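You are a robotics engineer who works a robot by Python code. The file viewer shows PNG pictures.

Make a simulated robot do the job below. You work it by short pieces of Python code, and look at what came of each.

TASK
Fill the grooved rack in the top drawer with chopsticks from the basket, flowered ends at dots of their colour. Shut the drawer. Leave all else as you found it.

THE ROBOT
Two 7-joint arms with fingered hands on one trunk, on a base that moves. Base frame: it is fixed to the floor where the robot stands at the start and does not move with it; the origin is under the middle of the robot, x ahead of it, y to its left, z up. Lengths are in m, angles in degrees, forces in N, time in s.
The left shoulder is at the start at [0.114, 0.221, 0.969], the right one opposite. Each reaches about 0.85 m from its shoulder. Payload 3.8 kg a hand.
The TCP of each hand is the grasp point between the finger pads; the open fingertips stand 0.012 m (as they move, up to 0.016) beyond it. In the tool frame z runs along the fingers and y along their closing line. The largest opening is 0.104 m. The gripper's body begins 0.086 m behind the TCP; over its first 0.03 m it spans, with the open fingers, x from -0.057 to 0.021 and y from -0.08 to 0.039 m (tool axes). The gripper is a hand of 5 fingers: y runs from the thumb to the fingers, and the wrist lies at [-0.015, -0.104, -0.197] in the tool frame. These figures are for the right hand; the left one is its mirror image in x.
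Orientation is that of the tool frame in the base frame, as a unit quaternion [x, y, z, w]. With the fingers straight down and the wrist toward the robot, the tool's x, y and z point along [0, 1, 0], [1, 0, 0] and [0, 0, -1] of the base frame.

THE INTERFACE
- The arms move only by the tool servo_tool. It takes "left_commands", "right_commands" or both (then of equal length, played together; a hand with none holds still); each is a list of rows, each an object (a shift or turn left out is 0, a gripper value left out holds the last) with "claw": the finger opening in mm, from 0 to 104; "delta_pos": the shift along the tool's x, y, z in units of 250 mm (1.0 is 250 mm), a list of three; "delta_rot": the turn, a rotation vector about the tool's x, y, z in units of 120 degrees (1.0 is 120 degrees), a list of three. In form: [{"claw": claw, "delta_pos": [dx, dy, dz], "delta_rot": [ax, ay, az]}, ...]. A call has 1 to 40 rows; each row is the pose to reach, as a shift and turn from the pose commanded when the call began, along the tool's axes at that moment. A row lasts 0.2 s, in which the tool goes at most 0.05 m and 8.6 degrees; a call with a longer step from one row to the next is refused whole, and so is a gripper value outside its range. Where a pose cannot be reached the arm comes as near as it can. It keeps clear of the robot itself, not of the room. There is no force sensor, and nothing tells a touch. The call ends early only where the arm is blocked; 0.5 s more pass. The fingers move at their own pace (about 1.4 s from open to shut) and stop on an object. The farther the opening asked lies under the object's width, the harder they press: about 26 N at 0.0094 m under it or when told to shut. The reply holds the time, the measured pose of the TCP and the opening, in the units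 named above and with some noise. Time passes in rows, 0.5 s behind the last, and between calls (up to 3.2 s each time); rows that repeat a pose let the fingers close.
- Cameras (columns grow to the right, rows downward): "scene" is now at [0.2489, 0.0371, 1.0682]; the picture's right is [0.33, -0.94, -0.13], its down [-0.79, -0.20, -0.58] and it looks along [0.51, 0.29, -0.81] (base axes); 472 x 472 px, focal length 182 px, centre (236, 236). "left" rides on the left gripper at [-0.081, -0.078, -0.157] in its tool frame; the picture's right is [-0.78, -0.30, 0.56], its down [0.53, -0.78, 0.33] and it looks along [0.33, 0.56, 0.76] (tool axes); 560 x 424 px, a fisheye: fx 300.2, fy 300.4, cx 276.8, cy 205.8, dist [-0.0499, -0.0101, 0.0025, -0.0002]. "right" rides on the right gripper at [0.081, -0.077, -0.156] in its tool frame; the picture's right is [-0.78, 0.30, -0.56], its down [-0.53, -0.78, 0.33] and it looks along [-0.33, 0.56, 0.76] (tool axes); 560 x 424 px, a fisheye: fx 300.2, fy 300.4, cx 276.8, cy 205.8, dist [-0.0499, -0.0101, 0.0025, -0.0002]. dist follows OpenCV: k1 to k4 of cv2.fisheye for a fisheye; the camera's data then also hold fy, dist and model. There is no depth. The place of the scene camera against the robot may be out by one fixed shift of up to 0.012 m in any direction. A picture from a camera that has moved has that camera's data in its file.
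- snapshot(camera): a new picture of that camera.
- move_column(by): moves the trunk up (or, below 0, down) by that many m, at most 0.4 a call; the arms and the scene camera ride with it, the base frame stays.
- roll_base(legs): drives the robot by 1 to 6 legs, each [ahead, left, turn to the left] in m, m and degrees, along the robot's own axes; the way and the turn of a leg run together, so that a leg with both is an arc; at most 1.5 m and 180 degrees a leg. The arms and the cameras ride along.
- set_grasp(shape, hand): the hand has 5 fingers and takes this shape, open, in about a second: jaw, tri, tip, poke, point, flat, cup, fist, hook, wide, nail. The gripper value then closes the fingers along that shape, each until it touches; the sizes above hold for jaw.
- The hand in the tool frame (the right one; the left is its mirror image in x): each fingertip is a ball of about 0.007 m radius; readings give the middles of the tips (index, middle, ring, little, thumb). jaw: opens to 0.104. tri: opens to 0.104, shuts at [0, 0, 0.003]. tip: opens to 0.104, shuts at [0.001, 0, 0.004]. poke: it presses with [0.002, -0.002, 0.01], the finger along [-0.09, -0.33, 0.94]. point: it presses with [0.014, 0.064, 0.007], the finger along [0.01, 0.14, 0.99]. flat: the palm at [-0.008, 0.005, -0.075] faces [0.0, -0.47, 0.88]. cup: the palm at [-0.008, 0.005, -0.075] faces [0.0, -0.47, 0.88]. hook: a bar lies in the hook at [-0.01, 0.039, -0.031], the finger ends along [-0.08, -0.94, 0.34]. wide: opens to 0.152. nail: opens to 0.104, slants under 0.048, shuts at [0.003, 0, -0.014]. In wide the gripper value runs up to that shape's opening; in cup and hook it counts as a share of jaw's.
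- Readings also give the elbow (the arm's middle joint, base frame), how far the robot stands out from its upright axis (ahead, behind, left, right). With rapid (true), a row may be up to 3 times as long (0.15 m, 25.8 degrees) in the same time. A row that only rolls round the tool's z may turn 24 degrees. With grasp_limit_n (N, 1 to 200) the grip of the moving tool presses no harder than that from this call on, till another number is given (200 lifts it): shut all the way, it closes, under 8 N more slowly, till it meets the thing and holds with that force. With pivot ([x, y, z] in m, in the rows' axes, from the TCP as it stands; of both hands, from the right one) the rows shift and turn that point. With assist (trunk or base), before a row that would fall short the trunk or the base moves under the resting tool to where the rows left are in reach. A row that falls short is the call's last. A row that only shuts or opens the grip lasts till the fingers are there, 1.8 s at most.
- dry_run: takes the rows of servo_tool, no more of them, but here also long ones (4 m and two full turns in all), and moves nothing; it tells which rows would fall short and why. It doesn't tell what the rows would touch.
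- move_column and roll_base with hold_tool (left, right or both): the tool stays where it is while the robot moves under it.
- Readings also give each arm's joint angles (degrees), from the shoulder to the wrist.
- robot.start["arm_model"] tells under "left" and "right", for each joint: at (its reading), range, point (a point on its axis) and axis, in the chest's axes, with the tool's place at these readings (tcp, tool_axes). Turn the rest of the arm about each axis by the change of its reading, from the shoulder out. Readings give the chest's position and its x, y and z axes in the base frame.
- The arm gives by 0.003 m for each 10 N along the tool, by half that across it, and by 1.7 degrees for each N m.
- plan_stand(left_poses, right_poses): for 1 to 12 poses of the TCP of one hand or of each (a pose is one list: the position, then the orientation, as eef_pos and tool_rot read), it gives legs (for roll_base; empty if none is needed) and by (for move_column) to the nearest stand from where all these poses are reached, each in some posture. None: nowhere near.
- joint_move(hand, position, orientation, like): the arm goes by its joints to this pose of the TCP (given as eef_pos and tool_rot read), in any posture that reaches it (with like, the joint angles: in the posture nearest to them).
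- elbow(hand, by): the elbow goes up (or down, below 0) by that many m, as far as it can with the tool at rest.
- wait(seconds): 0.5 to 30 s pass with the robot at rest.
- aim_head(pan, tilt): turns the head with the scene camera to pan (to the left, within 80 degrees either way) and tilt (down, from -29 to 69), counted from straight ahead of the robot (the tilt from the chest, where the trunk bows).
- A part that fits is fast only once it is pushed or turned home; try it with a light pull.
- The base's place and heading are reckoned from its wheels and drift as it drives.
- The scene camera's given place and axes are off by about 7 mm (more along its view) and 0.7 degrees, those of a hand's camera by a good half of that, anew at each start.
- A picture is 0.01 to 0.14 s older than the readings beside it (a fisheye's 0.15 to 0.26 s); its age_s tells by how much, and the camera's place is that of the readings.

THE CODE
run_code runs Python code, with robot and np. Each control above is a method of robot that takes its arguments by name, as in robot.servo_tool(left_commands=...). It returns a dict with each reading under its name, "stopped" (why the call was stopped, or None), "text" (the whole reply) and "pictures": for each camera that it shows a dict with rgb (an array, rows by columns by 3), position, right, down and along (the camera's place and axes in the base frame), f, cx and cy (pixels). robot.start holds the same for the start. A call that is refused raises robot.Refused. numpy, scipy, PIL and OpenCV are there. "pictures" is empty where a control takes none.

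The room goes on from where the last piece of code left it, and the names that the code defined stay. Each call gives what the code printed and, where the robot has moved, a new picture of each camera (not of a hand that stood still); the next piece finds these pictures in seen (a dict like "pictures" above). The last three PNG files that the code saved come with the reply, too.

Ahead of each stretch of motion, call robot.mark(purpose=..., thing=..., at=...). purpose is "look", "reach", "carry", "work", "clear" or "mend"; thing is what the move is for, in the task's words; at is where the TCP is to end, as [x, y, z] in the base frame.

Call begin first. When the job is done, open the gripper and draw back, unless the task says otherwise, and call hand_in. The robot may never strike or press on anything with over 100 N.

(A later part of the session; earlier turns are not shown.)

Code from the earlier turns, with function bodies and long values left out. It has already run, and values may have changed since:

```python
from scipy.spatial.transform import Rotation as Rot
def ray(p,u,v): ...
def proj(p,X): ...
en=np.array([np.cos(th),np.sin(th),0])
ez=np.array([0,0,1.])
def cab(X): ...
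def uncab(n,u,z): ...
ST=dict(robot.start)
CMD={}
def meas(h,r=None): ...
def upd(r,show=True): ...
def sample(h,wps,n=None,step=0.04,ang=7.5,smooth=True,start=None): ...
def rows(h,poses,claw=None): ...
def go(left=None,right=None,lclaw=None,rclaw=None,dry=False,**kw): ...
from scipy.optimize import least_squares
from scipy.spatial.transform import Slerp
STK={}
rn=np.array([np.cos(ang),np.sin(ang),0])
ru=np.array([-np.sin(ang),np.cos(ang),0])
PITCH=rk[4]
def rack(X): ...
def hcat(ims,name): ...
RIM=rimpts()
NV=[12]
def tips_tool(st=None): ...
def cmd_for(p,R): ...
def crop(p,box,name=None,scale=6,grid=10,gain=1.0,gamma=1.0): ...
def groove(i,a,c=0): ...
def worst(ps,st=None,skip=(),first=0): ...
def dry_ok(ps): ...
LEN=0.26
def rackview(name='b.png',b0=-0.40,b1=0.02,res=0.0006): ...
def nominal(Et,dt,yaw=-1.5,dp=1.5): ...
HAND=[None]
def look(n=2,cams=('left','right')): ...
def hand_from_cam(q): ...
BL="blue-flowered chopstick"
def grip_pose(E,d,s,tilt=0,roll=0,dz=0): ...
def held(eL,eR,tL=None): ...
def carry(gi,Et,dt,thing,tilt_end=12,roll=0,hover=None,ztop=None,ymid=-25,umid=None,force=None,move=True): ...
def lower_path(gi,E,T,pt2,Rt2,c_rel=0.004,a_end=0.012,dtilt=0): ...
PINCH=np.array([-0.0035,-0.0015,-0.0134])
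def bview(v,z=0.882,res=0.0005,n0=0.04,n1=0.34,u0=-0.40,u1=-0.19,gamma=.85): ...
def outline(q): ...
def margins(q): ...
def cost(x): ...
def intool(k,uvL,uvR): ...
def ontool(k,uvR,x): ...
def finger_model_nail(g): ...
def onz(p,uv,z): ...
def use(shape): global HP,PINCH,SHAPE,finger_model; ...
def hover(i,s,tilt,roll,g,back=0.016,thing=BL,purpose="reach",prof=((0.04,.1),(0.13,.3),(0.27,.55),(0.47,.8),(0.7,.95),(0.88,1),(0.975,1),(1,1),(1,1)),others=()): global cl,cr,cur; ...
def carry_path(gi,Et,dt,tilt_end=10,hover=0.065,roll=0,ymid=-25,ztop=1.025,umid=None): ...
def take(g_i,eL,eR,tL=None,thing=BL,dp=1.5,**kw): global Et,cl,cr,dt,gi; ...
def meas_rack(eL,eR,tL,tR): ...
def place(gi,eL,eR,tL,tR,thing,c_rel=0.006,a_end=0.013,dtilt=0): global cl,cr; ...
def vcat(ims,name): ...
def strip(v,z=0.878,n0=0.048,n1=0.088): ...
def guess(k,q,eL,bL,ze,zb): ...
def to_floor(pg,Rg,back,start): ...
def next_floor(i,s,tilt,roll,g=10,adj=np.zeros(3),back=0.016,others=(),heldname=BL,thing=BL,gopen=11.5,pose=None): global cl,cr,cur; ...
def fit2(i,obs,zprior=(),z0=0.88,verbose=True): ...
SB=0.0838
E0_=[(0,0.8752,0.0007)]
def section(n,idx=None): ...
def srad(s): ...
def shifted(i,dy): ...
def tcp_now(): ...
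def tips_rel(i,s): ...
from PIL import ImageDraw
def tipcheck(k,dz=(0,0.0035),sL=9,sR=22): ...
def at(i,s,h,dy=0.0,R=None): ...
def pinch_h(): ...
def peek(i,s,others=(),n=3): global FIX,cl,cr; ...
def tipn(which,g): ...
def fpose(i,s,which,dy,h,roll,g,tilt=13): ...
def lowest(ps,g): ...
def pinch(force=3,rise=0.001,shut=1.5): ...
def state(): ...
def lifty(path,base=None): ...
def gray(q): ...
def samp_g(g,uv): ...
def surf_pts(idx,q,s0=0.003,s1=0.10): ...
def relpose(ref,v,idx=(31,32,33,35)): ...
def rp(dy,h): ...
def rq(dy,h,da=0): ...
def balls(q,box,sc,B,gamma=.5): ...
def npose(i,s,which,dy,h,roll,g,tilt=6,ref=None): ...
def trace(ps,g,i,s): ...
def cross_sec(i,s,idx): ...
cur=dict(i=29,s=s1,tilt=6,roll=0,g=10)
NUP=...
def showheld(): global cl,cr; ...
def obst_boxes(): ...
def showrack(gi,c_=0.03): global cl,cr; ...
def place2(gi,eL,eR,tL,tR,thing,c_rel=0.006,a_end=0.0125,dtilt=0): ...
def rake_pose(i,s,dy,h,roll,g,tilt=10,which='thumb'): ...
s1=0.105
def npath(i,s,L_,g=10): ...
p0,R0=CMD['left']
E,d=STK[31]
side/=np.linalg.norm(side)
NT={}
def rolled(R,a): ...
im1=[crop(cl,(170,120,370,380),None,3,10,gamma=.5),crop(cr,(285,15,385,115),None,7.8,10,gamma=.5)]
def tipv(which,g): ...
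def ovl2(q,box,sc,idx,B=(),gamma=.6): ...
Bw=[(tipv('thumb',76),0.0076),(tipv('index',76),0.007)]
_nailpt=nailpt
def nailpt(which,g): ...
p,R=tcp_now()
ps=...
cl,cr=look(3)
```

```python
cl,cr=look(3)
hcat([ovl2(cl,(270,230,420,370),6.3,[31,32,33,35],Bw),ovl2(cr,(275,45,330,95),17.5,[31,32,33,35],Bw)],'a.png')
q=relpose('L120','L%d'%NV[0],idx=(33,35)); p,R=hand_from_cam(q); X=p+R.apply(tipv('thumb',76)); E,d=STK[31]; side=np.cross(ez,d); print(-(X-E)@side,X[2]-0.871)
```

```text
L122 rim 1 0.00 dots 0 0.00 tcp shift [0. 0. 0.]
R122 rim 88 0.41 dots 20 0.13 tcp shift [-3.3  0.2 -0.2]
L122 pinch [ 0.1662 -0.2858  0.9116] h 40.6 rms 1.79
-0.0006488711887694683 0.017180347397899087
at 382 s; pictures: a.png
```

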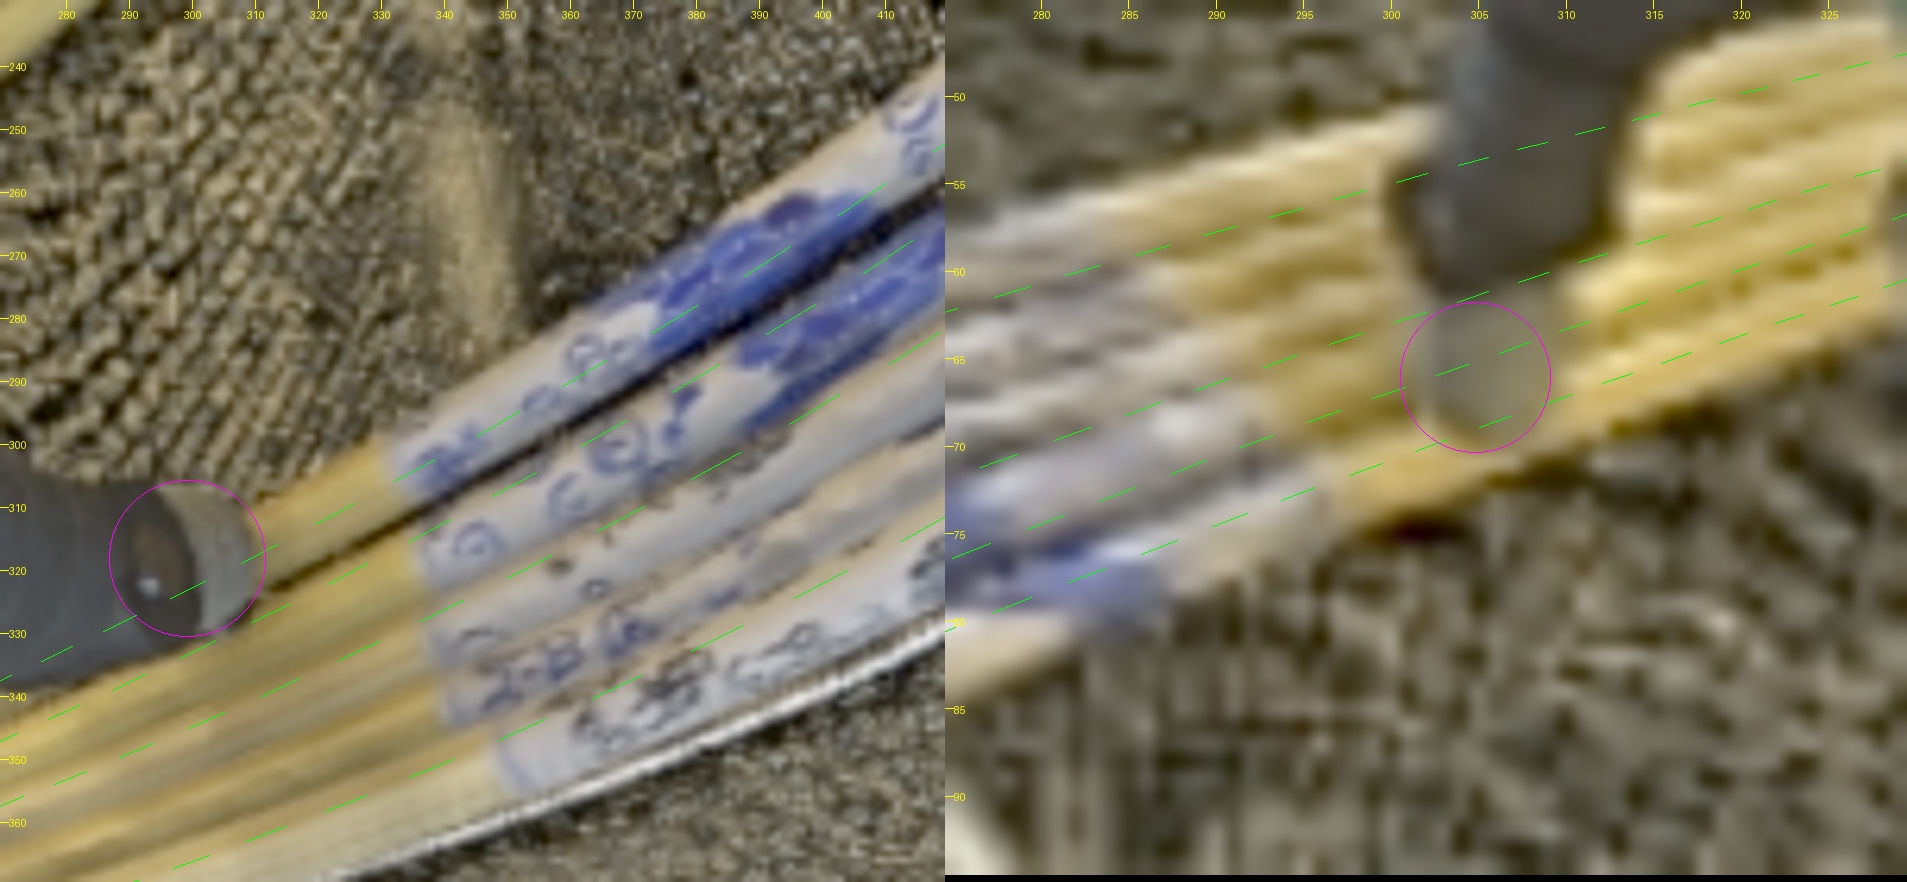

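```python
HAND[0]=hand_from_cam(q); FIX=[meas('left')[0]]; OFF=[np.array([-0.0015,0.0003,-0.002])]
ps=npath(31,s1,[('thumb',1,14.8,12),('thumb',7,15.2,12),('thumb',13,15,12),('thumb',15,20,12),('thumb',9,22.5,12),('thumb',2,21,12),('thumb',0.5,16,12),('thumb',2,12.5,12),('thumb',8,11,14),('thumb',17,10.7,17),('thumb',26,10.7,20),('thumb',28,12,20),('thumb',27,19,20)],76)
n1=len(ps); p,R=ps[-1]; fin=npose(31,s1,'mid',38,24,0,11,tilt=12); sl=Slerp([0,1],Rot.concatenate([R,fin[1]]))
ps+=[(p+(fin[0]-p)*np.array([a,a,b]),sl(c)) for a,b,c in[(0.15,-0.05,0.1),(0.4,0,0.3),(0.7,0.15,0.6),(0.9,0.45,0.85),(1,0.75,1),(1,0.95,1),(1,1,1),(1,1,1)]]
print(np.round(fin[0]-p,4))
if dry_ok(ps):
    robot.mark(purpose="mend",thing=BL,at=list(ps[-1][0])); go(left=ps,lclaw=[None]*(n1-1)+[11]*(len(ps)-n1+1)); state(); cl,cr=look(3); FIX=[meas('left')[0]]
    hcat([crop(cl,(150,90,470,380),None,3.3,10,gamma=.6),crop(cr,(270,40,370,125),None,9,5,gamma=.6)],'a.png')
```

```text
[-0.0031  0.0311 -0.0263]
t 387.0 stopped None
  left [0.7359, 0.1319, 0.8809] [0.985, 0.142, 0.102, -0.008] gap 0.0112 q [56.9, 15.5, -17.6, 33.2, 57.7, -65.4, -82.1] elb [0.3553, 0.2404, 1.1235]
  right [0.4726, -0.1025, 1.0181] [0.402, 0.91, -0.034, -0.091] gap 0.1038 q [83.3, 44.2, -86.6, 109.1, -97.6, 59.3, -162.6] elb [0.2389, -0.4427, 1.2333]
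  err left [ 2.0398 -0.2811  1.876 ] 0.27
z 0.8809 gap 11.2 apart 23.5 [[-3.1, 10.5, -15.0], [-1.9, -12.9, -16.2], [7.1, -3.9, -47.5]]
L123 rim 0 0.00 dots 0 0.00 tcp shift [0. 0. 0.]
R123 rim 89 0.39 dots 20 0.12 tcp shift [-3.   0.8  0.3]
at 387 s; pictures: scene, left, a.png
```

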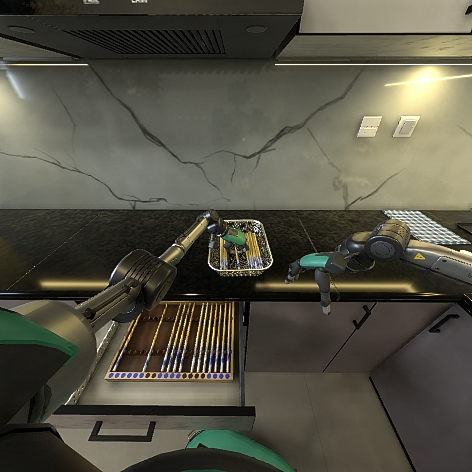

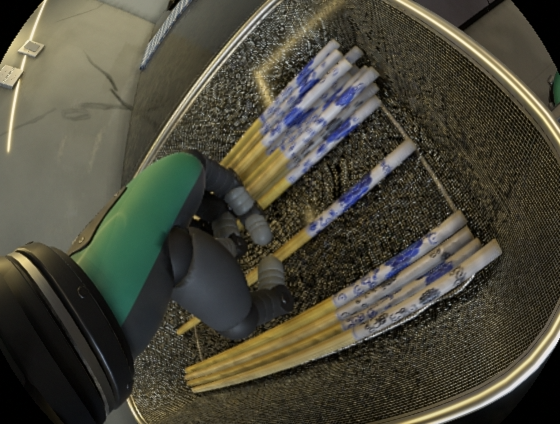

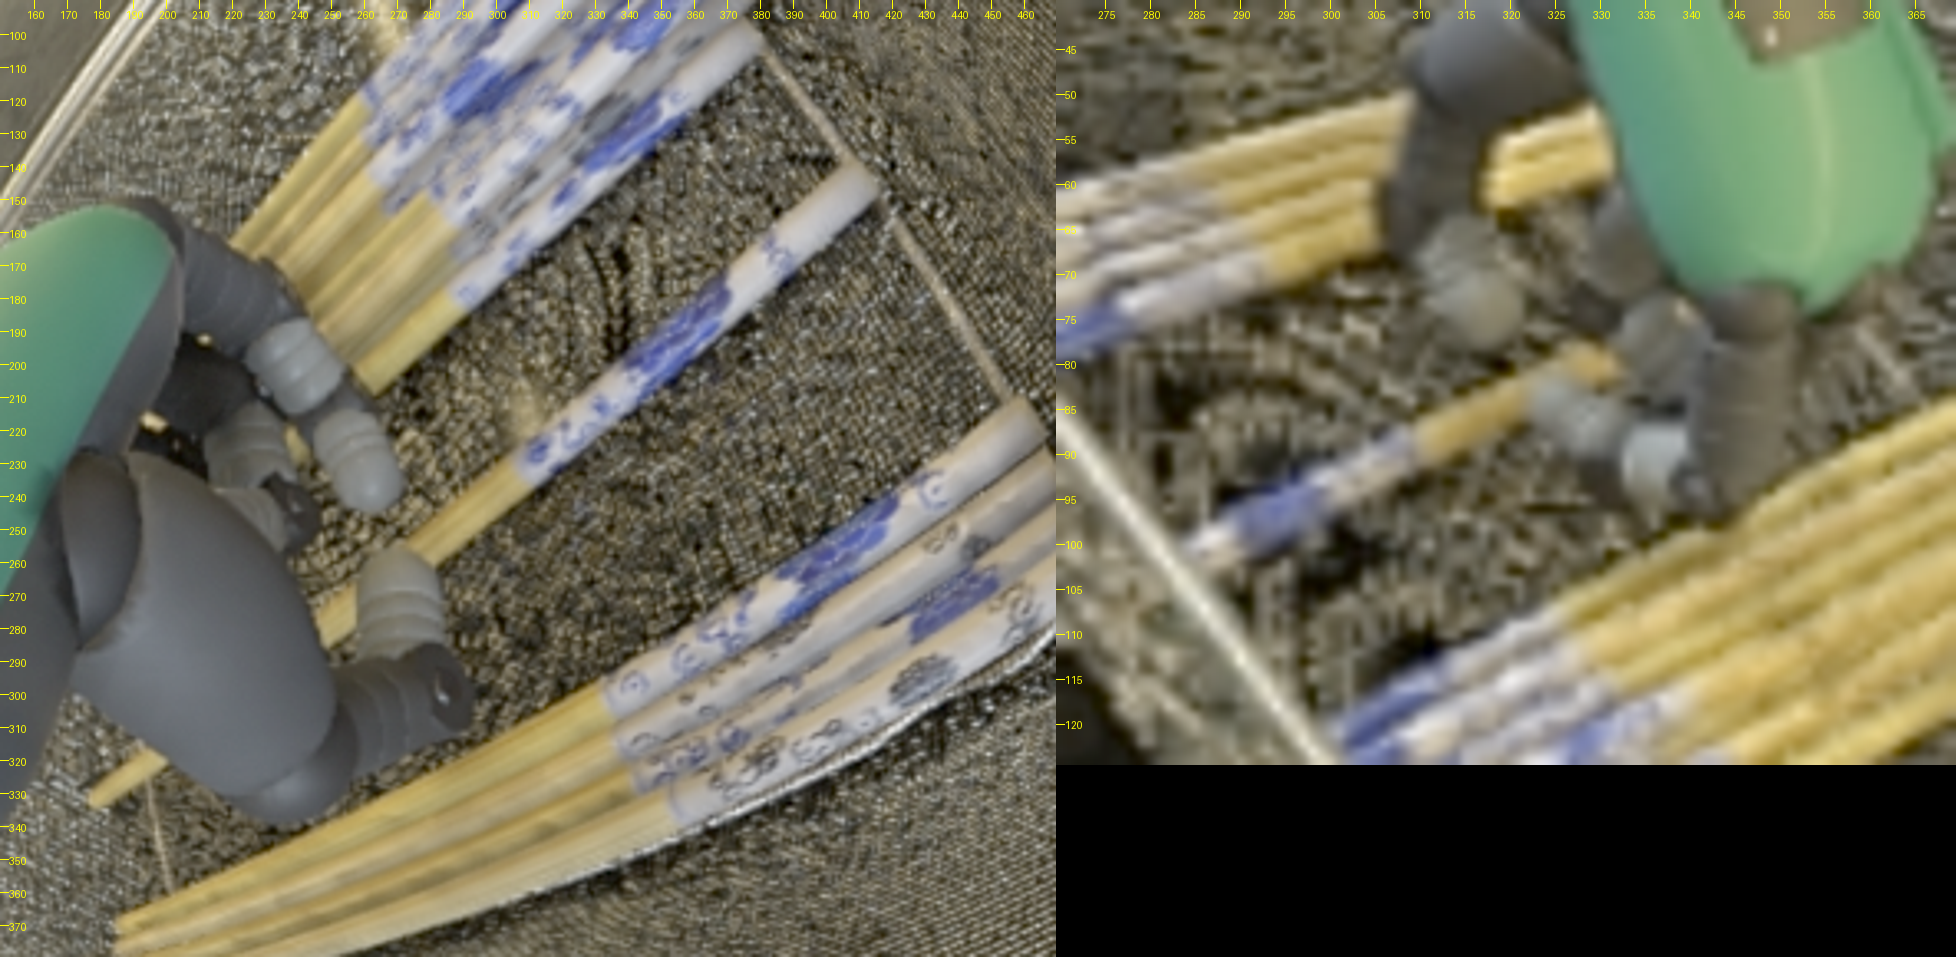

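```python
L,R_=cl,cr
fit2(31,[(L,411.5,143.5,0),(L,307.3,232.5,SB),(R_,309.7,88.5,SB),(L,178,332,LEN),(L,282,253,None)],E0_+[(0.1,0.8765,0.001)])
fit2(32,[(L,461.5,215.5,0),(L,332.5,301.5,SB),(R_,292.7,68.5,SB),(L,185,370,LEN)],E0_+[(0.1,0.8775,0.001)])
s1=0.106; cross_sec(31,s1,[33,32,31,30]); print(tips_rel(31,s1))
def nail_down(i,s,dy=0,roll0=0,g=11,tilt=12,thing=BL,h=6.6,purpose="reach"):
    global cur,OFF
    cur=dict(i=i,s=s,tilt=tilt,roll=0,g=g); OFF=[CMD['left'][0]-meas('left')[0]]; p0,R0=CMD['left']
    ps=[npose(i,s,'mid',dy,hh,ro,g,tilt=tilt) for hh,ro in[(19,roll0),(14,roll0),(10,roll0/2),(7.7,0),(h,0)]]
    ps[0]=(ps[0][0]*0.75+p0*0.25,ps[0][1]); trace(ps[-1:],g,i,s)
    if not dry_ok(ps): return False
    robot.mark(purpose=purpose,thing=thing,at=list(STK[i][0]+STK[i][1]*s)); pe=ps[-1]
    go(left=ps+[pe,(pe[0]+ez*0.0005,pe[1]),(pe[0]+ez*0.0005,pe[1])],lclaw=[None]*6+[0,0],grasp_limit_n=5); state()
    t=tips_tool(); return 0.0165<np.linalg.norm(t[0]-t[1])<0.0215 and 0.002<ST['left_finger_gap']<0.0062
def closeup():
    global cl,cr
    cl,cr=look(2); c=proj(cr,HAND[0][0]+HAND[0][1].apply(PINCH)); x,y=int(c[0]),int(c[1])
    hcat([crop(cl,(200,170,340,330),None,5.5,10,gamma=.55),crop(cr,(x-30,y-28,x+30,y+28),None,15,5,gamma=.55)],'a.png')
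if nail_down(31,s1,dy=0):
    robot.mark(purpose="carry",thing=BL,at=list(meas('left')[0]+ez*0.09)); go(left=lifty(NUP)); state(); showheld()
else: closeup()
```

```text
31 E [ 0.0666 -0.2959  0.8752] band [ 0.15   -0.287   0.8762] tip [ 0.3252 -0.2684  0.8784] yaw 6.1 chi 2.5
32 E [ 0.0633 -0.2465  0.8755] band [ 0.1468 -0.2404  0.8767] tip [ 0.3226 -0.2276  0.8793] yaw 4.2 chi 2.7
33: -53.8/6.8  32: -46.0/6.0  31: -0.0/5.5  30: 43.0/7.1
[(11.7, 22.9), (-11.7, 24.1)]
  ip -36.0/12.7  thumb -13.0/ 7.3  index  13.0/ 6.0  dip  30.0/ 8.6
t 389.5 stopped None
  left [0.7342, 0.1321, 0.8666] [0.983, 0.154, 0.102, -0.014] gap 0.0036 q [56.3, 15.0, -17.7, 31.9, 57.1, -63.1, -81.8] elb [0.3515, 0.2361, 1.1219]
  right [0.4724, -0.1026, 1.0182] [0.402, 0.91, -0.034, -0.091] gap 0.1038 q [83.3, 44.2, -86.6, 109.1, -97.6, 59.3, -162.6] elb [0.2389, -0.4427, 1.2333]
  err left [ 0.4137 -1.1585  2.5164] 0.35
z 0.8666 gap 3.6 apart 19.7 [[-3.9, 8.3, -13.0], [-2.0, -11.2, -15.3], [7.9, -4.4, -53.9]]
t 391.9 stopped None
  left [0.7182, 0.139, 0.9567] [0.983, 0.155, 0.101, -0.014] gap 0.0032 q [51.4, 22.5, -18.6, 57.7, 57.3, -75.4, -66.1] elb [0.3366, 0.2768, 1.1059]
  right [0.4727, -0.1027, 1.018] [0.402, 0.91, -0.034, -0.091] gap 0.1038 q [83.3, 44.2, -86.6, 109.1, -97.6, 59.3, -162.6] elb [0.2389, -0.4427, 1.2333]
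  err left [0.9571 0.0569 0.6164] 0.3
z 0.9567 gap 3.2 apart 19.7 [[-3.9, 8.3, -13.0], [-2.0, -11.2, -15.3], [8.2, -3.2, -57.4]]
L124 rim 94 0.13 dots 0 0.00 tcp shift [-3.9  1.7 -0.8]
R124 rim 84 0.34 dots 20 0.10 tcp shift [-3.   0.9  0.4]
at 392 s; pictures: scene, left, a.png
```

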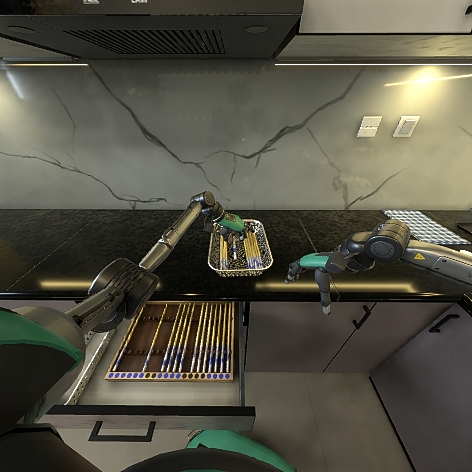

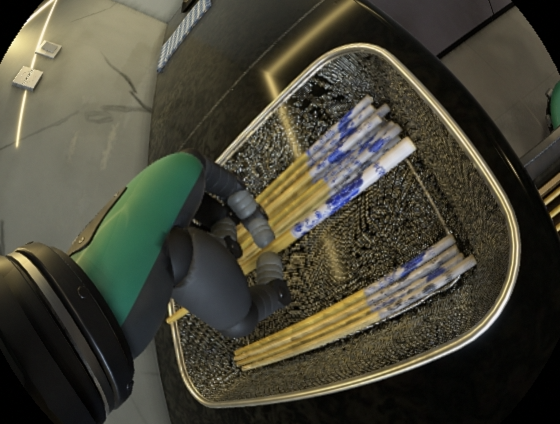

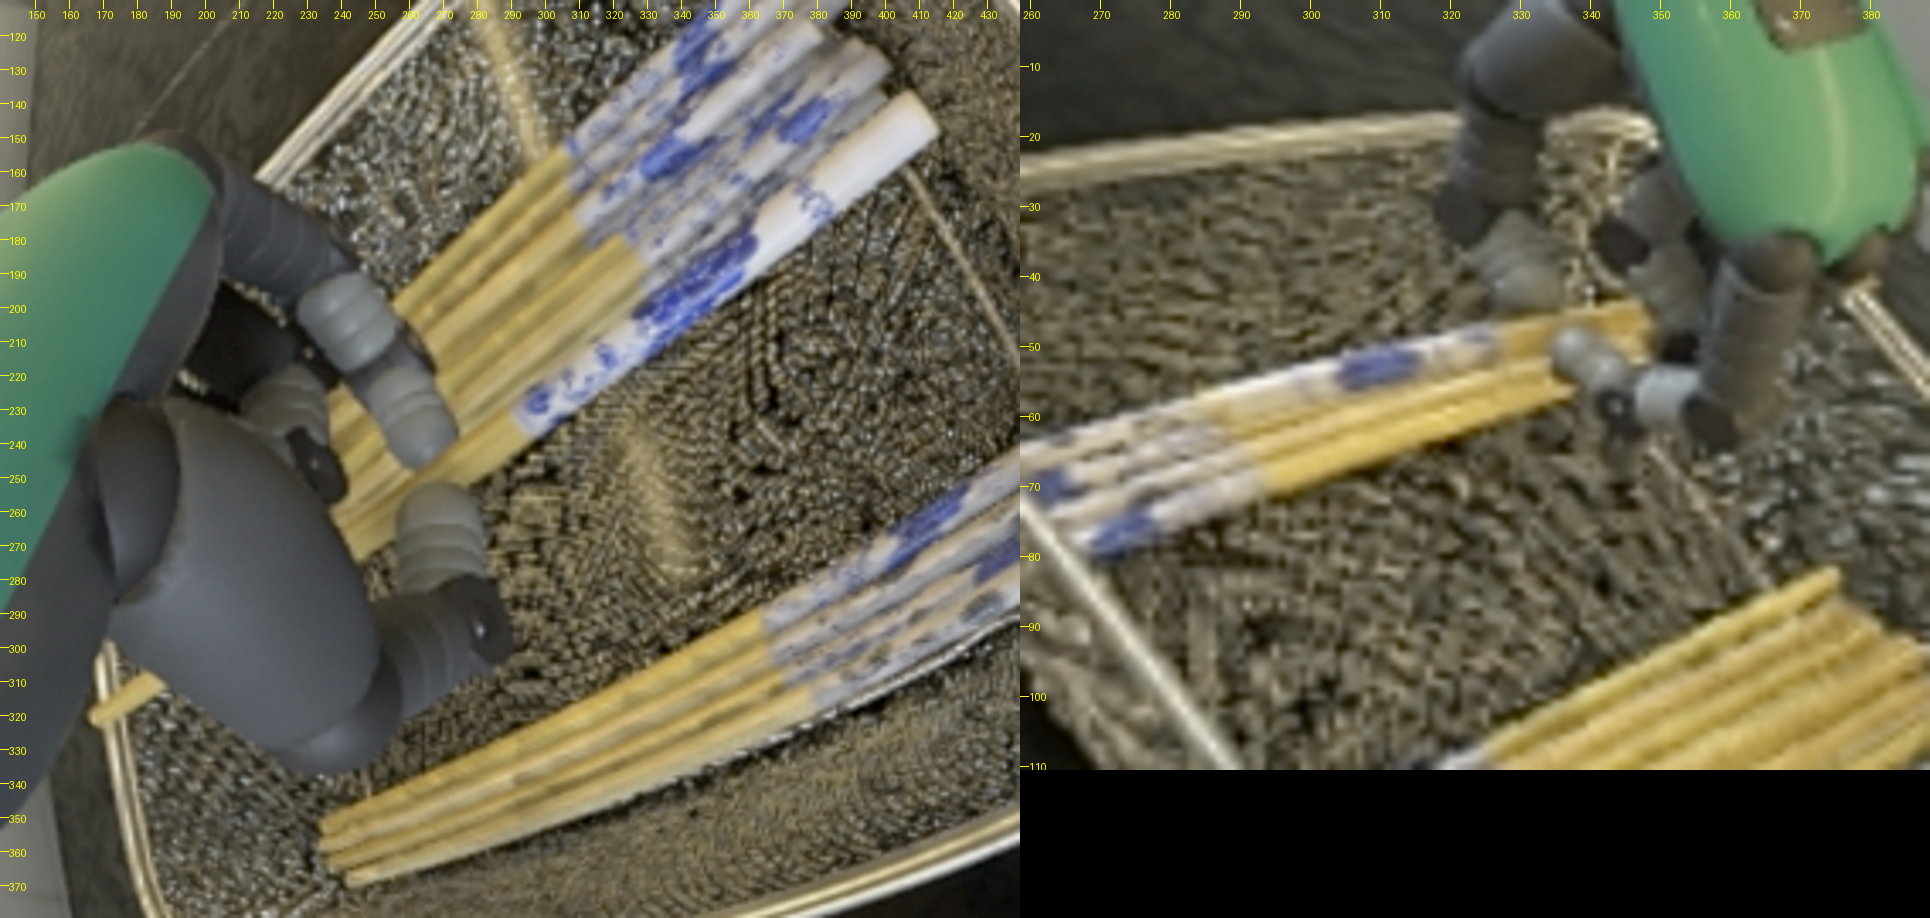

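```python
def held2(eL,tL=None,bL=None):
    p,R=HAND[0]; pin=p+R.apply(np.array([-0.003,-0.0013,-0.0125])); o,a=ray(cl,*eL); b=ray(cl,*(tL or bL))[1]; Lk=LEN if tL else SB
    def f(x):
        E,T=o+a*x[0],o+b*x[1]; d=(T-E)/np.linalg.norm(T-E); return np.r_[(np.linalg.norm(T-E)-Lk)/0.0005,np.cross(pin-E,d)/0.0015]
    so=least_squares(f,[0.17,0.3 if tL else 0.185]); E,T=o+a*so.x[0],o+b*so.x[1]; Et=R.inv().apply(E-p); dt=R.inv().apply(T-E); dt/=np.linalg.norm(dt); s=(-0.003-Et[0])/dt[0]
    print('s %.4f yaw %.1f pitch %.1f'%(s,np.degrees(np.arctan2(dt[1],dt[0])),np.degrees(np.arcsin(dt[2]))),'pin',np.round(Et+dt*s,4),'end in R',proj(cr,E)); return Et,dt
Et,dt=held2((412,142.5),(167,320)); del STK[31]; gi=1
if carry(gi,*nominal(Et,dt,yaw=0,dp=0),BL,tilt_end=11,roll=-4,ymid=34): state(); showrack(gi)
```

```text
s 0.1059 yaw 3.2 pitch 12.0 pin [-0.003  -0.0021 -0.012 ] end in R [285.7598  57.6725]
hover 0.035 ztop 0.985 [('s-counter', 0.018), ('s-front', 0.021), ('h-counter', 0.025), ('s-basket', 0.039)]
t 396.9 stopped None
  left [0.4017, 0.4587, 0.7136] [0.99, 0.096, 0.091, -0.042] gap 0.0031 q [-12.0, 36.2, 24.5, 66.5, 76.8, -75.7, -119.5] elb [0.0974, 0.3899, 1.0357]
  right [0.4725, -0.1025, 1.0181] [0.402, 0.91, -0.034, -0.091] gap 0.1038 q [83.4, 44.2, -86.6, 109.2, -97.6, 59.3, -162.6] elb [0.2396, -0.4445, 1.2301]
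  err left [ 0.9942  0.0457 -0.6014] 0.21
[[-0.0039  0.0073 -0.0135]
 [-0.0031 -0.0112 -0.0151]]
z 0.7136 gap 3.1 apart 18.6 [[-3.9, 7.3, -13.5], [-3.1, -11.2, -15.1], [8.2, -3.2, -57.4]]
L125 rim 0 0.00 dots 13 0.04 tcp shift [-1.7  1.3  1.5]
R125 rim 104 0.37 dots 20 0.11 tcp shift [-3.   0.8  0.4]
expect end [412.  142.5] [60.2206 55.9615] far [191.9311 303.364 ] [150.132   29.3286]
at 397 s; pictures: scene, left, a.png
```

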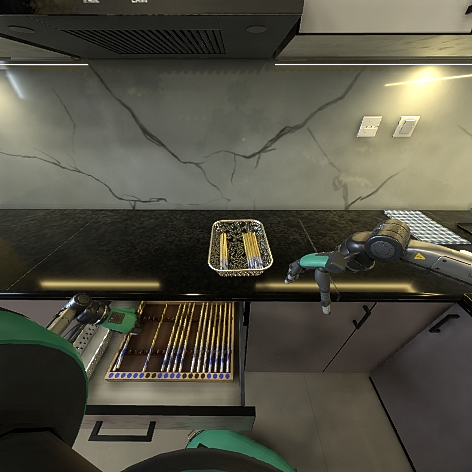

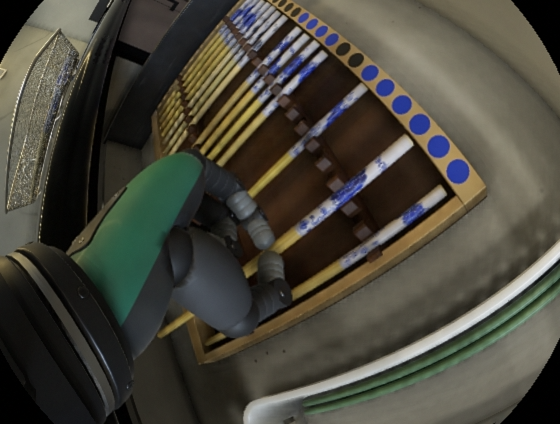

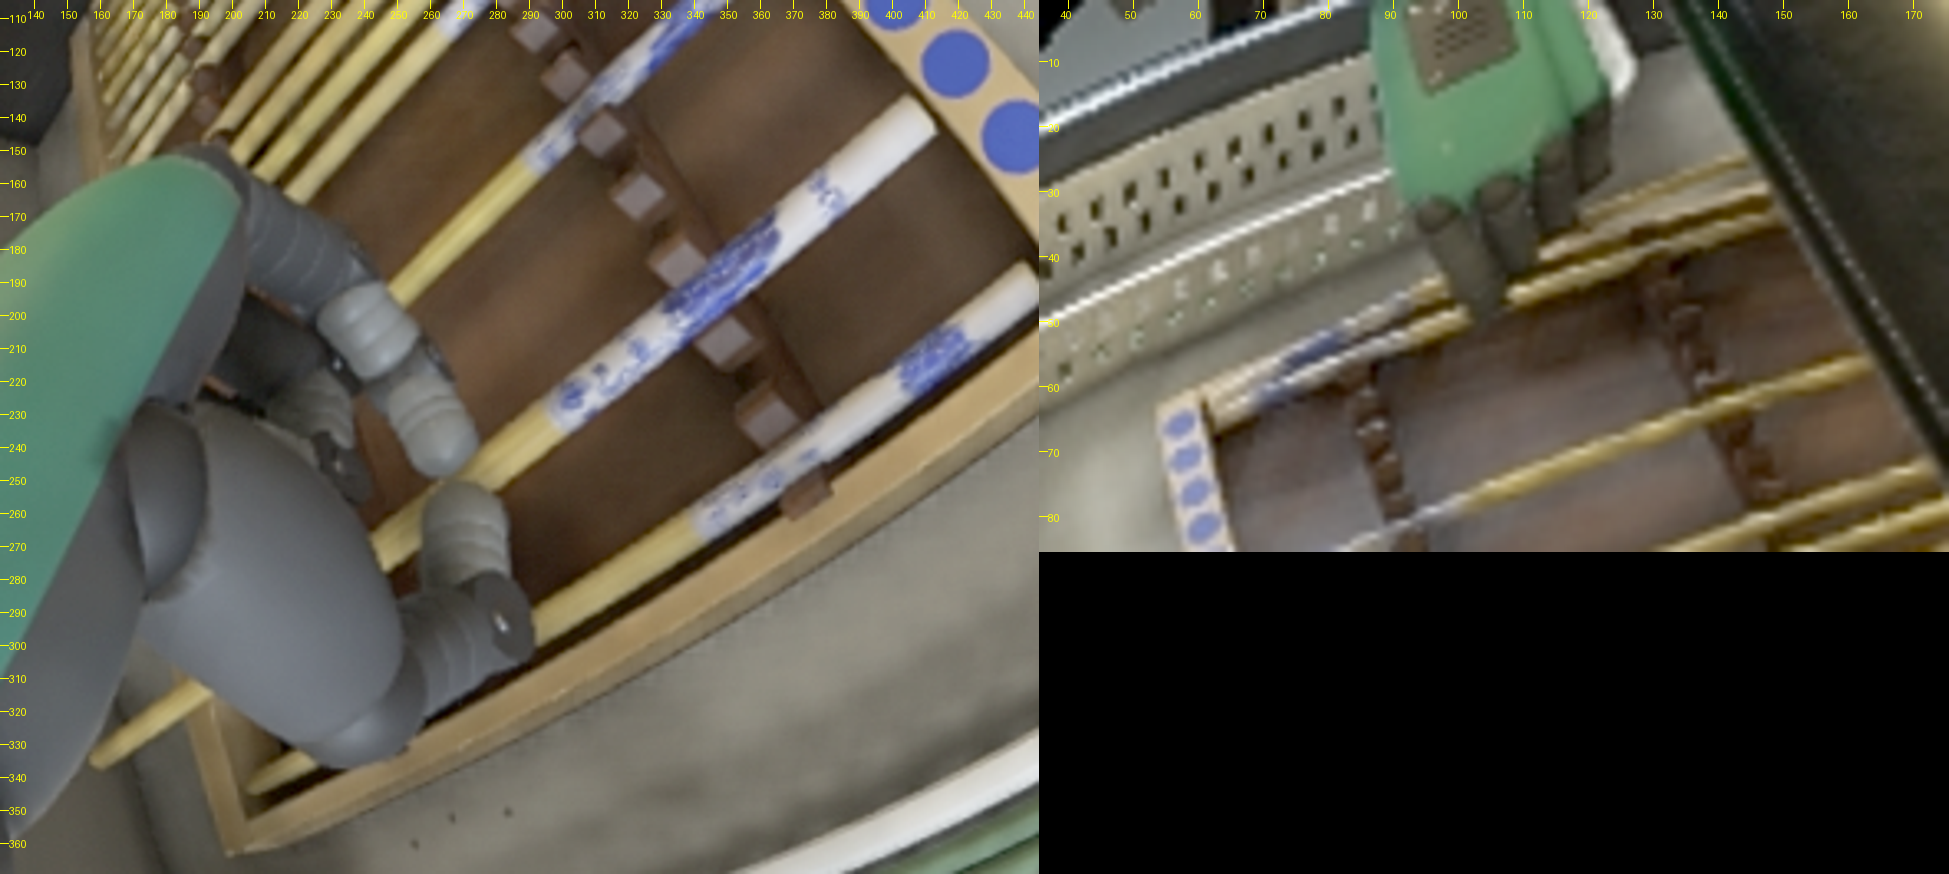

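```python
def meas3(eL,tL,Rpts=(),bL=None):
    """held stick from the left picture (end, tip), the pinch point and points of its axis in the right picture"""
    p,R=HAND[0]; pin=p+R.apply(np.array([-0.003,-0.0016,-0.012])); o,a=ray(cl,*eL); b=ray(cl,*tL)[1]
    def f(x):
        E,T=o+a*x[0],o+b*x[1]; d=(T-E)/np.linalg.norm(T-E); r=[[(np.linalg.norm(T-E)-LEN)/0.0007],np.cross(pin-E,d)/0.0015]
        for uv in Rpts: o2,w=ray(cr,*uv); n=np.cross(w,d); n/=np.linalg.norm(n); r.append([(E-o2)@n/0.0012])
        return np.concatenate(r)
    so=least_squares(f,[0.17,0.3]); E,T=o+a*so.x[0],o+b*so.x[1]; e,t=rack(E),rack(T); print('end',e,'tip',t,'res',np.round(so.fun,1))
    for a_ in(0.071,0.196): x=e+(t-e)*(a_-e[0])/(t[0]-e[0]); print(' bar',a_,'groove %.2f'%(-x[1]/PITCH),'height %.4f'%x[2])
    return E,T,p,R
def place3(gi,eL,tL,Rpts,thing,c_rel=0.006,a_end=0.0125,dtilt=0):
    global Et,dt
    E,T,pt2,Rt2=meas3(eL,tL,Rpts); Et=Rt2.inv().apply(E-pt2); dt=Rt2.inv().apply(T-E)/np.linalg.norm(T-E)
    ps=lower_path(gi,E,T,pt2,Rt2,c_rel=c_rel,a_end=a_end,dtilt=dtilt); wo=worst(ps); print(wo[:2])
    if wo[0][1]<0.002: print('TOO CLOSE, not moved'); return
    if not dry_ok(ps): return
    robot.mark(purpose="carry",thing=thing,at=list(ps[-1][0])); go(left=ps); state(); showrack(gi,0.0)
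place3(1,(410.5,138.5),(157.5,335.5),[(78,53.7),(95,44.7),(140,26.3)],BL,c_rel=0.0055)
```

```text
end [ 0.0113 -0.0229  0.0252] tip [ 0.2702 -0.0124  0.0476] res [ 0.1 -0.4  1.1  1.  -0.6  0.5 -0.5]
 bar 0.071 groove 1.02 height 0.0304
 bar 0.196 groove 0.77 height 0.0412
s 0.1068 dyaw -2.3 shift [ 0.0013 -0.0014 -0.0289] slope -4.9 pin [-0.0035 -0.0029 -0.0102]
[('h-counter', 0.025), ('h-white', 0.037)]
t 398.6 stopped None
  left [0.4024, 0.4567, 0.6854] [0.992, 0.077, 0.092, -0.04] gap 0.0031 q [-7.0, 35.8, 21.1, 58.0, 76.2, -74.5, -125.8] elb [0.1167, 0.3842, 1.034]
  right [0.4725, -0.1025, 1.0182] [0.402, 0.91, -0.034, -0.091] gap 0.1038 q [83.4, 44.2, -86.6, 109.2, -97.6, 59.3, -162.6] elb [0.2396, -0.4445, 1.2301]
  err left [ 0.2147 -0.5723  0.0915] 0.29
z 0.6854 gap 3.1 apart 18.6 [[-3.9, 7.3, -13.5], [-3.1, -11.2, -15.1], [8.2, -3.2, -57.4]]
L126 rim 0 0.00 dots 11 0.05 tcp shift [ 2.  -0.5  1.4]
R126 rim 104 0.36 dots 20 0.11 tcp shift [-3.   0.9  0.3]
expect end [410.5 138.5] [63.0447 69.8725] far [186.4826 314.8696] [148.7265  32.1684]
at 399 s; pictures: scene, left, a.png
```

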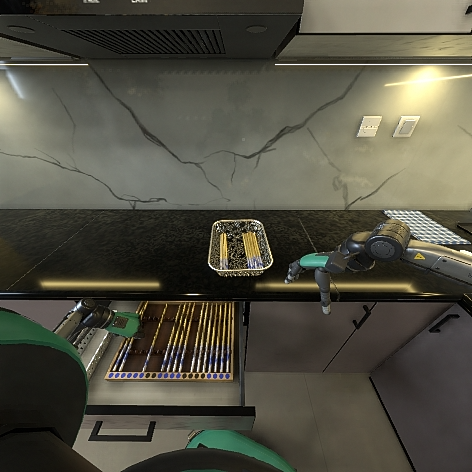

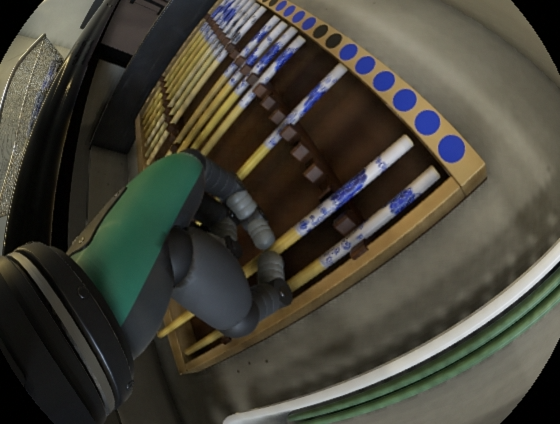

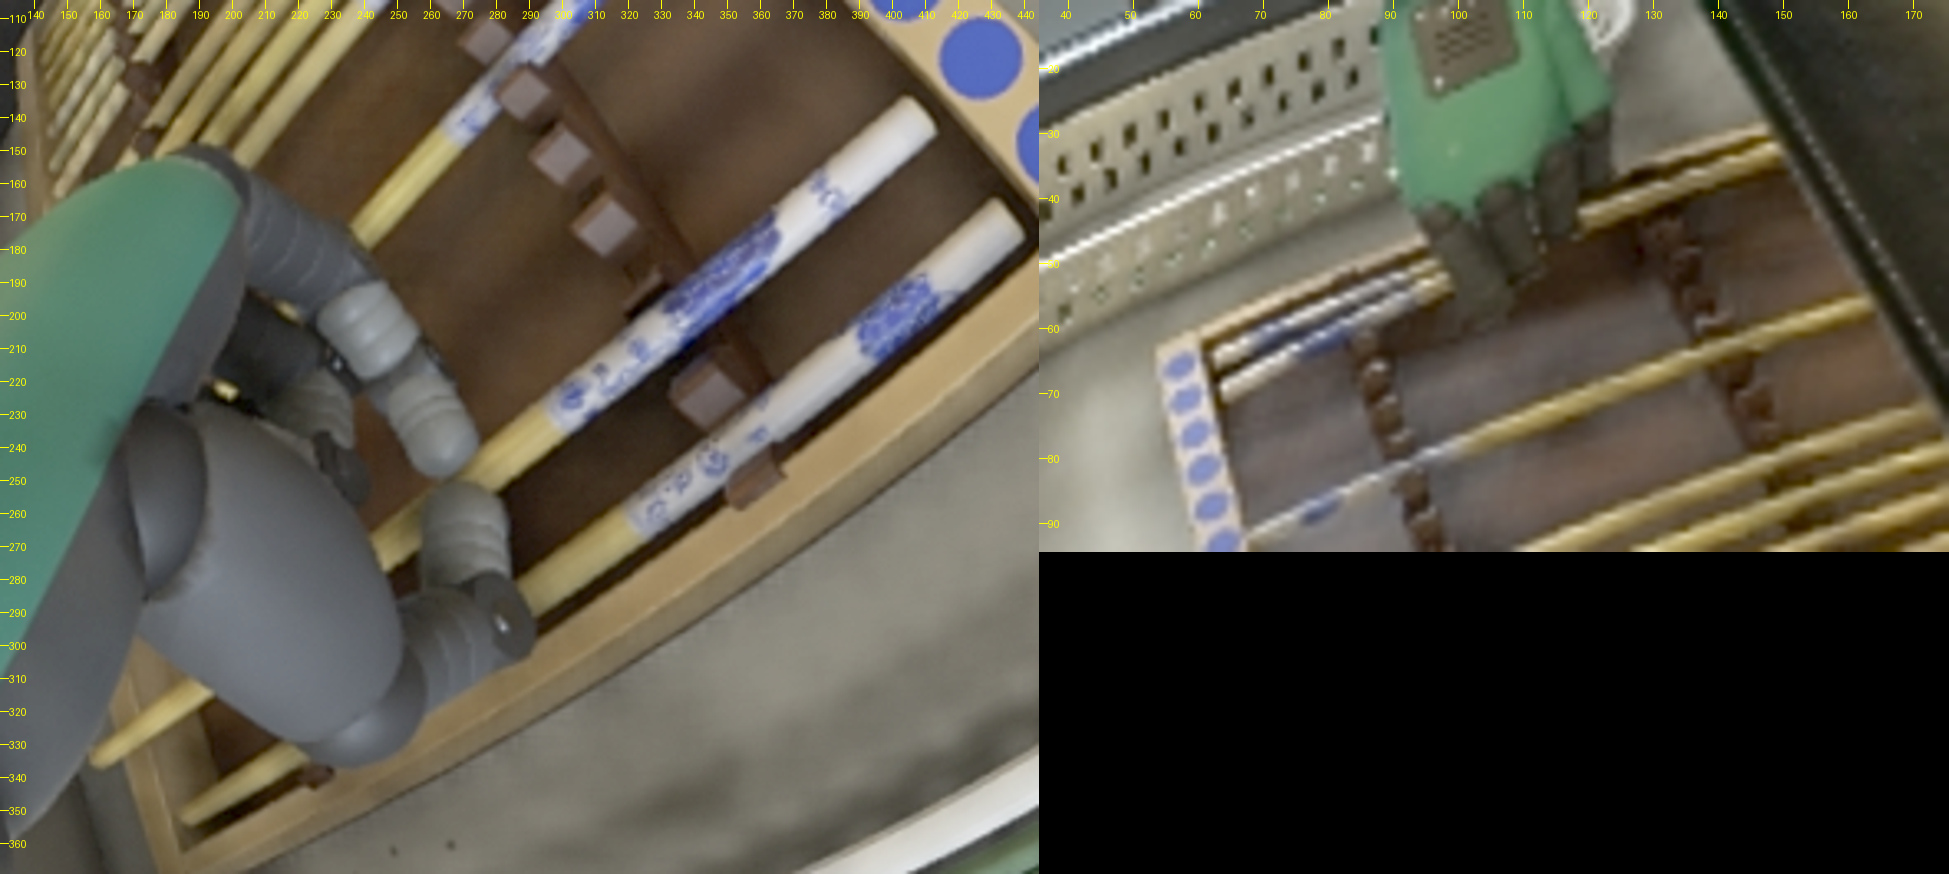

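```python
def next_rake(i,s,adj=np.zeros(3),heldname=BL,thing=BL,roll=12,tilt=12,dy=-3,h=26,others=(),which='thumb',g=76):
    global cl,cr,cur,FIX
    cur=dict(i=i,s=s,tilt=tilt,roll=roll,g=g); pg,Rg=rake_pose(i,s,dy,h,roll,g,tilt,which)
    p0,R0=CMD['left']; st=(p0+adj,R0); pre=[(p0+adj*0.7,R0),st] if np.linalg.norm(adj)>0.0004 else []
    c0=cab(st[0]); pp,Rp=cmd_for(pg,Rg); c1=cab(pp); sl=Slerp([0,1],Rot.concatenate([R0,Rp])); U=lambda f:c0[1]+(c1[1]-c0[1])*f
    a=[(st[0]+ez*0.007,R0),(st[0]+ez*0.02-en*0.002,R0)]
    w=[(uncab(-0.13,U(0.12),0.785),sl(0.08)),(uncab(-0.11,U(0.42),0.905),sl(0.3)),(uncab(-0.025,U(0.75),0.99),sl(0.62)),(uncab(c1[0]-0.04,U(0.96),0.975),sl(0.93)),(uncab(c1[0]-0.008,c1[1],c1[2]+0.028),Rp),(pp,Rp)]
    b=sample('left',w,step=0.044,ang=7.5,start=a[-1]); pl=b[-2][0]; ps=a+b[:-1]+[(pl+(pp-pl)*f,Rp) for f in(0.6,0.9,0.985,1,1)]
    k=next(k for k,(p,R) in enumerate(ps) if p[2]>0.87); wo=worst(ps[2:],skip=('basket',))
    F=np.array([np.r_[tipv('thumb',g),.0076],np.r_[tipv('index',g),.007],[0,-g/2000-.018,-.018,.0078],[0,-g/2000-.014,-.05,.011],[0,g/2000+.012,-.03,.008],[-.021,-.08,-.086,0],[.057,-.08,-.086,0]])
    rc=min((np.linalg.norm((p+R.apply(F[:,:3]))[:,None]-RIM[None],axis=2)-F[:,3:4]-0.003).min() for p,R in ps[k:]); print(wo[:3],'rim %.3f'%rc)
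    if wo[0][1]<0.008 or rc<0.004: print('TOO CLOSE, not moved'); return False
    if not dry_ok(pre+[st]+ps): return False
    robot.mark(purpose="clear",thing=heldname,at=list(st[0])); r=robot.servo_tool(left_commands=rows('left',pre+[st],[None]*len(pre)+[11.5])); upd(r,False); CMD['left']=st
    robot.mark(purpose="reach",thing=thing,at=list(pg)); go(left=ps,lclaw=[None]*k+[g]*(len(ps)-k)); state()
    cl,cr=look(3); FIX=[meas('left')[0]]; showrake(i,s,others,which); return True
def showrake(i,s,others=(),which='thumb'):
    c=proj(cr,STK[i][0]+STK[i][1]*s); x,y=int(c[0]),int(c[1]); e=proj(cl,STK[i][0]+STK[i][1]*0.05); u,v=int(e[0]),int(e[1])
    hcat([ovl2(cl,(u-115,v-75,u+85,v+85),5.4,(i,)+tuple(others),Bw),ovl2(cr,(x-32,y-27,x+20,y+23),17,(i,)+tuple(others),Bw)],'a.png'); print(tips_rel(i,s)); rackview()
E,T,_,_=meas3((410.5,138.5),(157.5,335.5),[(64,69.7),(80,61.5),(95,54.2)])
adj=groove(1,0.0125,0)-E; adj=(adj@rn)*rn+(-rack((E+T)/2)[1]-PITCH*1)*ru; print(rack(E+adj))
STK[33]=STK[33]; ok=next_rake(32,0.105,adj=adj,others=(33,35))
```

```text
end [ 0.013  -0.0217 -0.004 ] tip [ 0.2718 -0.0201  0.021 ] res [-0.  -0.4  1.4  0.8  0.1 -0.4 -0.4]
 bar 0.071 groove 1.06 height 0.0016
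 bar 0.196 groove 1.03 height 0.0137
[ 0.0125 -0.0208 -0.004 ]
[('h-counter', 0.048), ('h-white', 0.067), ('h-front', 0.068)] rim 0.029
t 404.8 stopped None
  left [0.7288, 0.1332, 0.9104] [0.978, 0.146, 0.118, 0.093] gap 0.0769 q [49.8, 20.0, -12.6, 44.7, 69.0, -67.7, -84.0] elb [0.3356, 0.2659, 1.1008]
  right [0.4726, -0.1025, 1.0181] [0.402, 0.91, -0.034, -0.091] gap 0.1038 q [83.4, 44.2, -86.6, 109.2, -97.6, 59.4, -162.6] elb [0.2396, -0.4445, 1.2301]
  err left [-0.1118 -0.9145  1.2412] 0.36
z 0.9104 gap 76.9 apart 90.9 [[0.5, 44.3, 3.6], [-0.4, -46.6, 2.4], [8.7, -4.4, -47.1]]
L127 rim 12 0.17 dots 0 0.00 tcp shift [-3.1  0.7 -0.8]
R127 rim 84 0.36 dots 20 0.12 tcp shift [-3.   0.8  0.3]
[(84.7, 44.4), (-4.3, 26.1)]
at 405 s; pictures: scene, left, a.png, b.png
```

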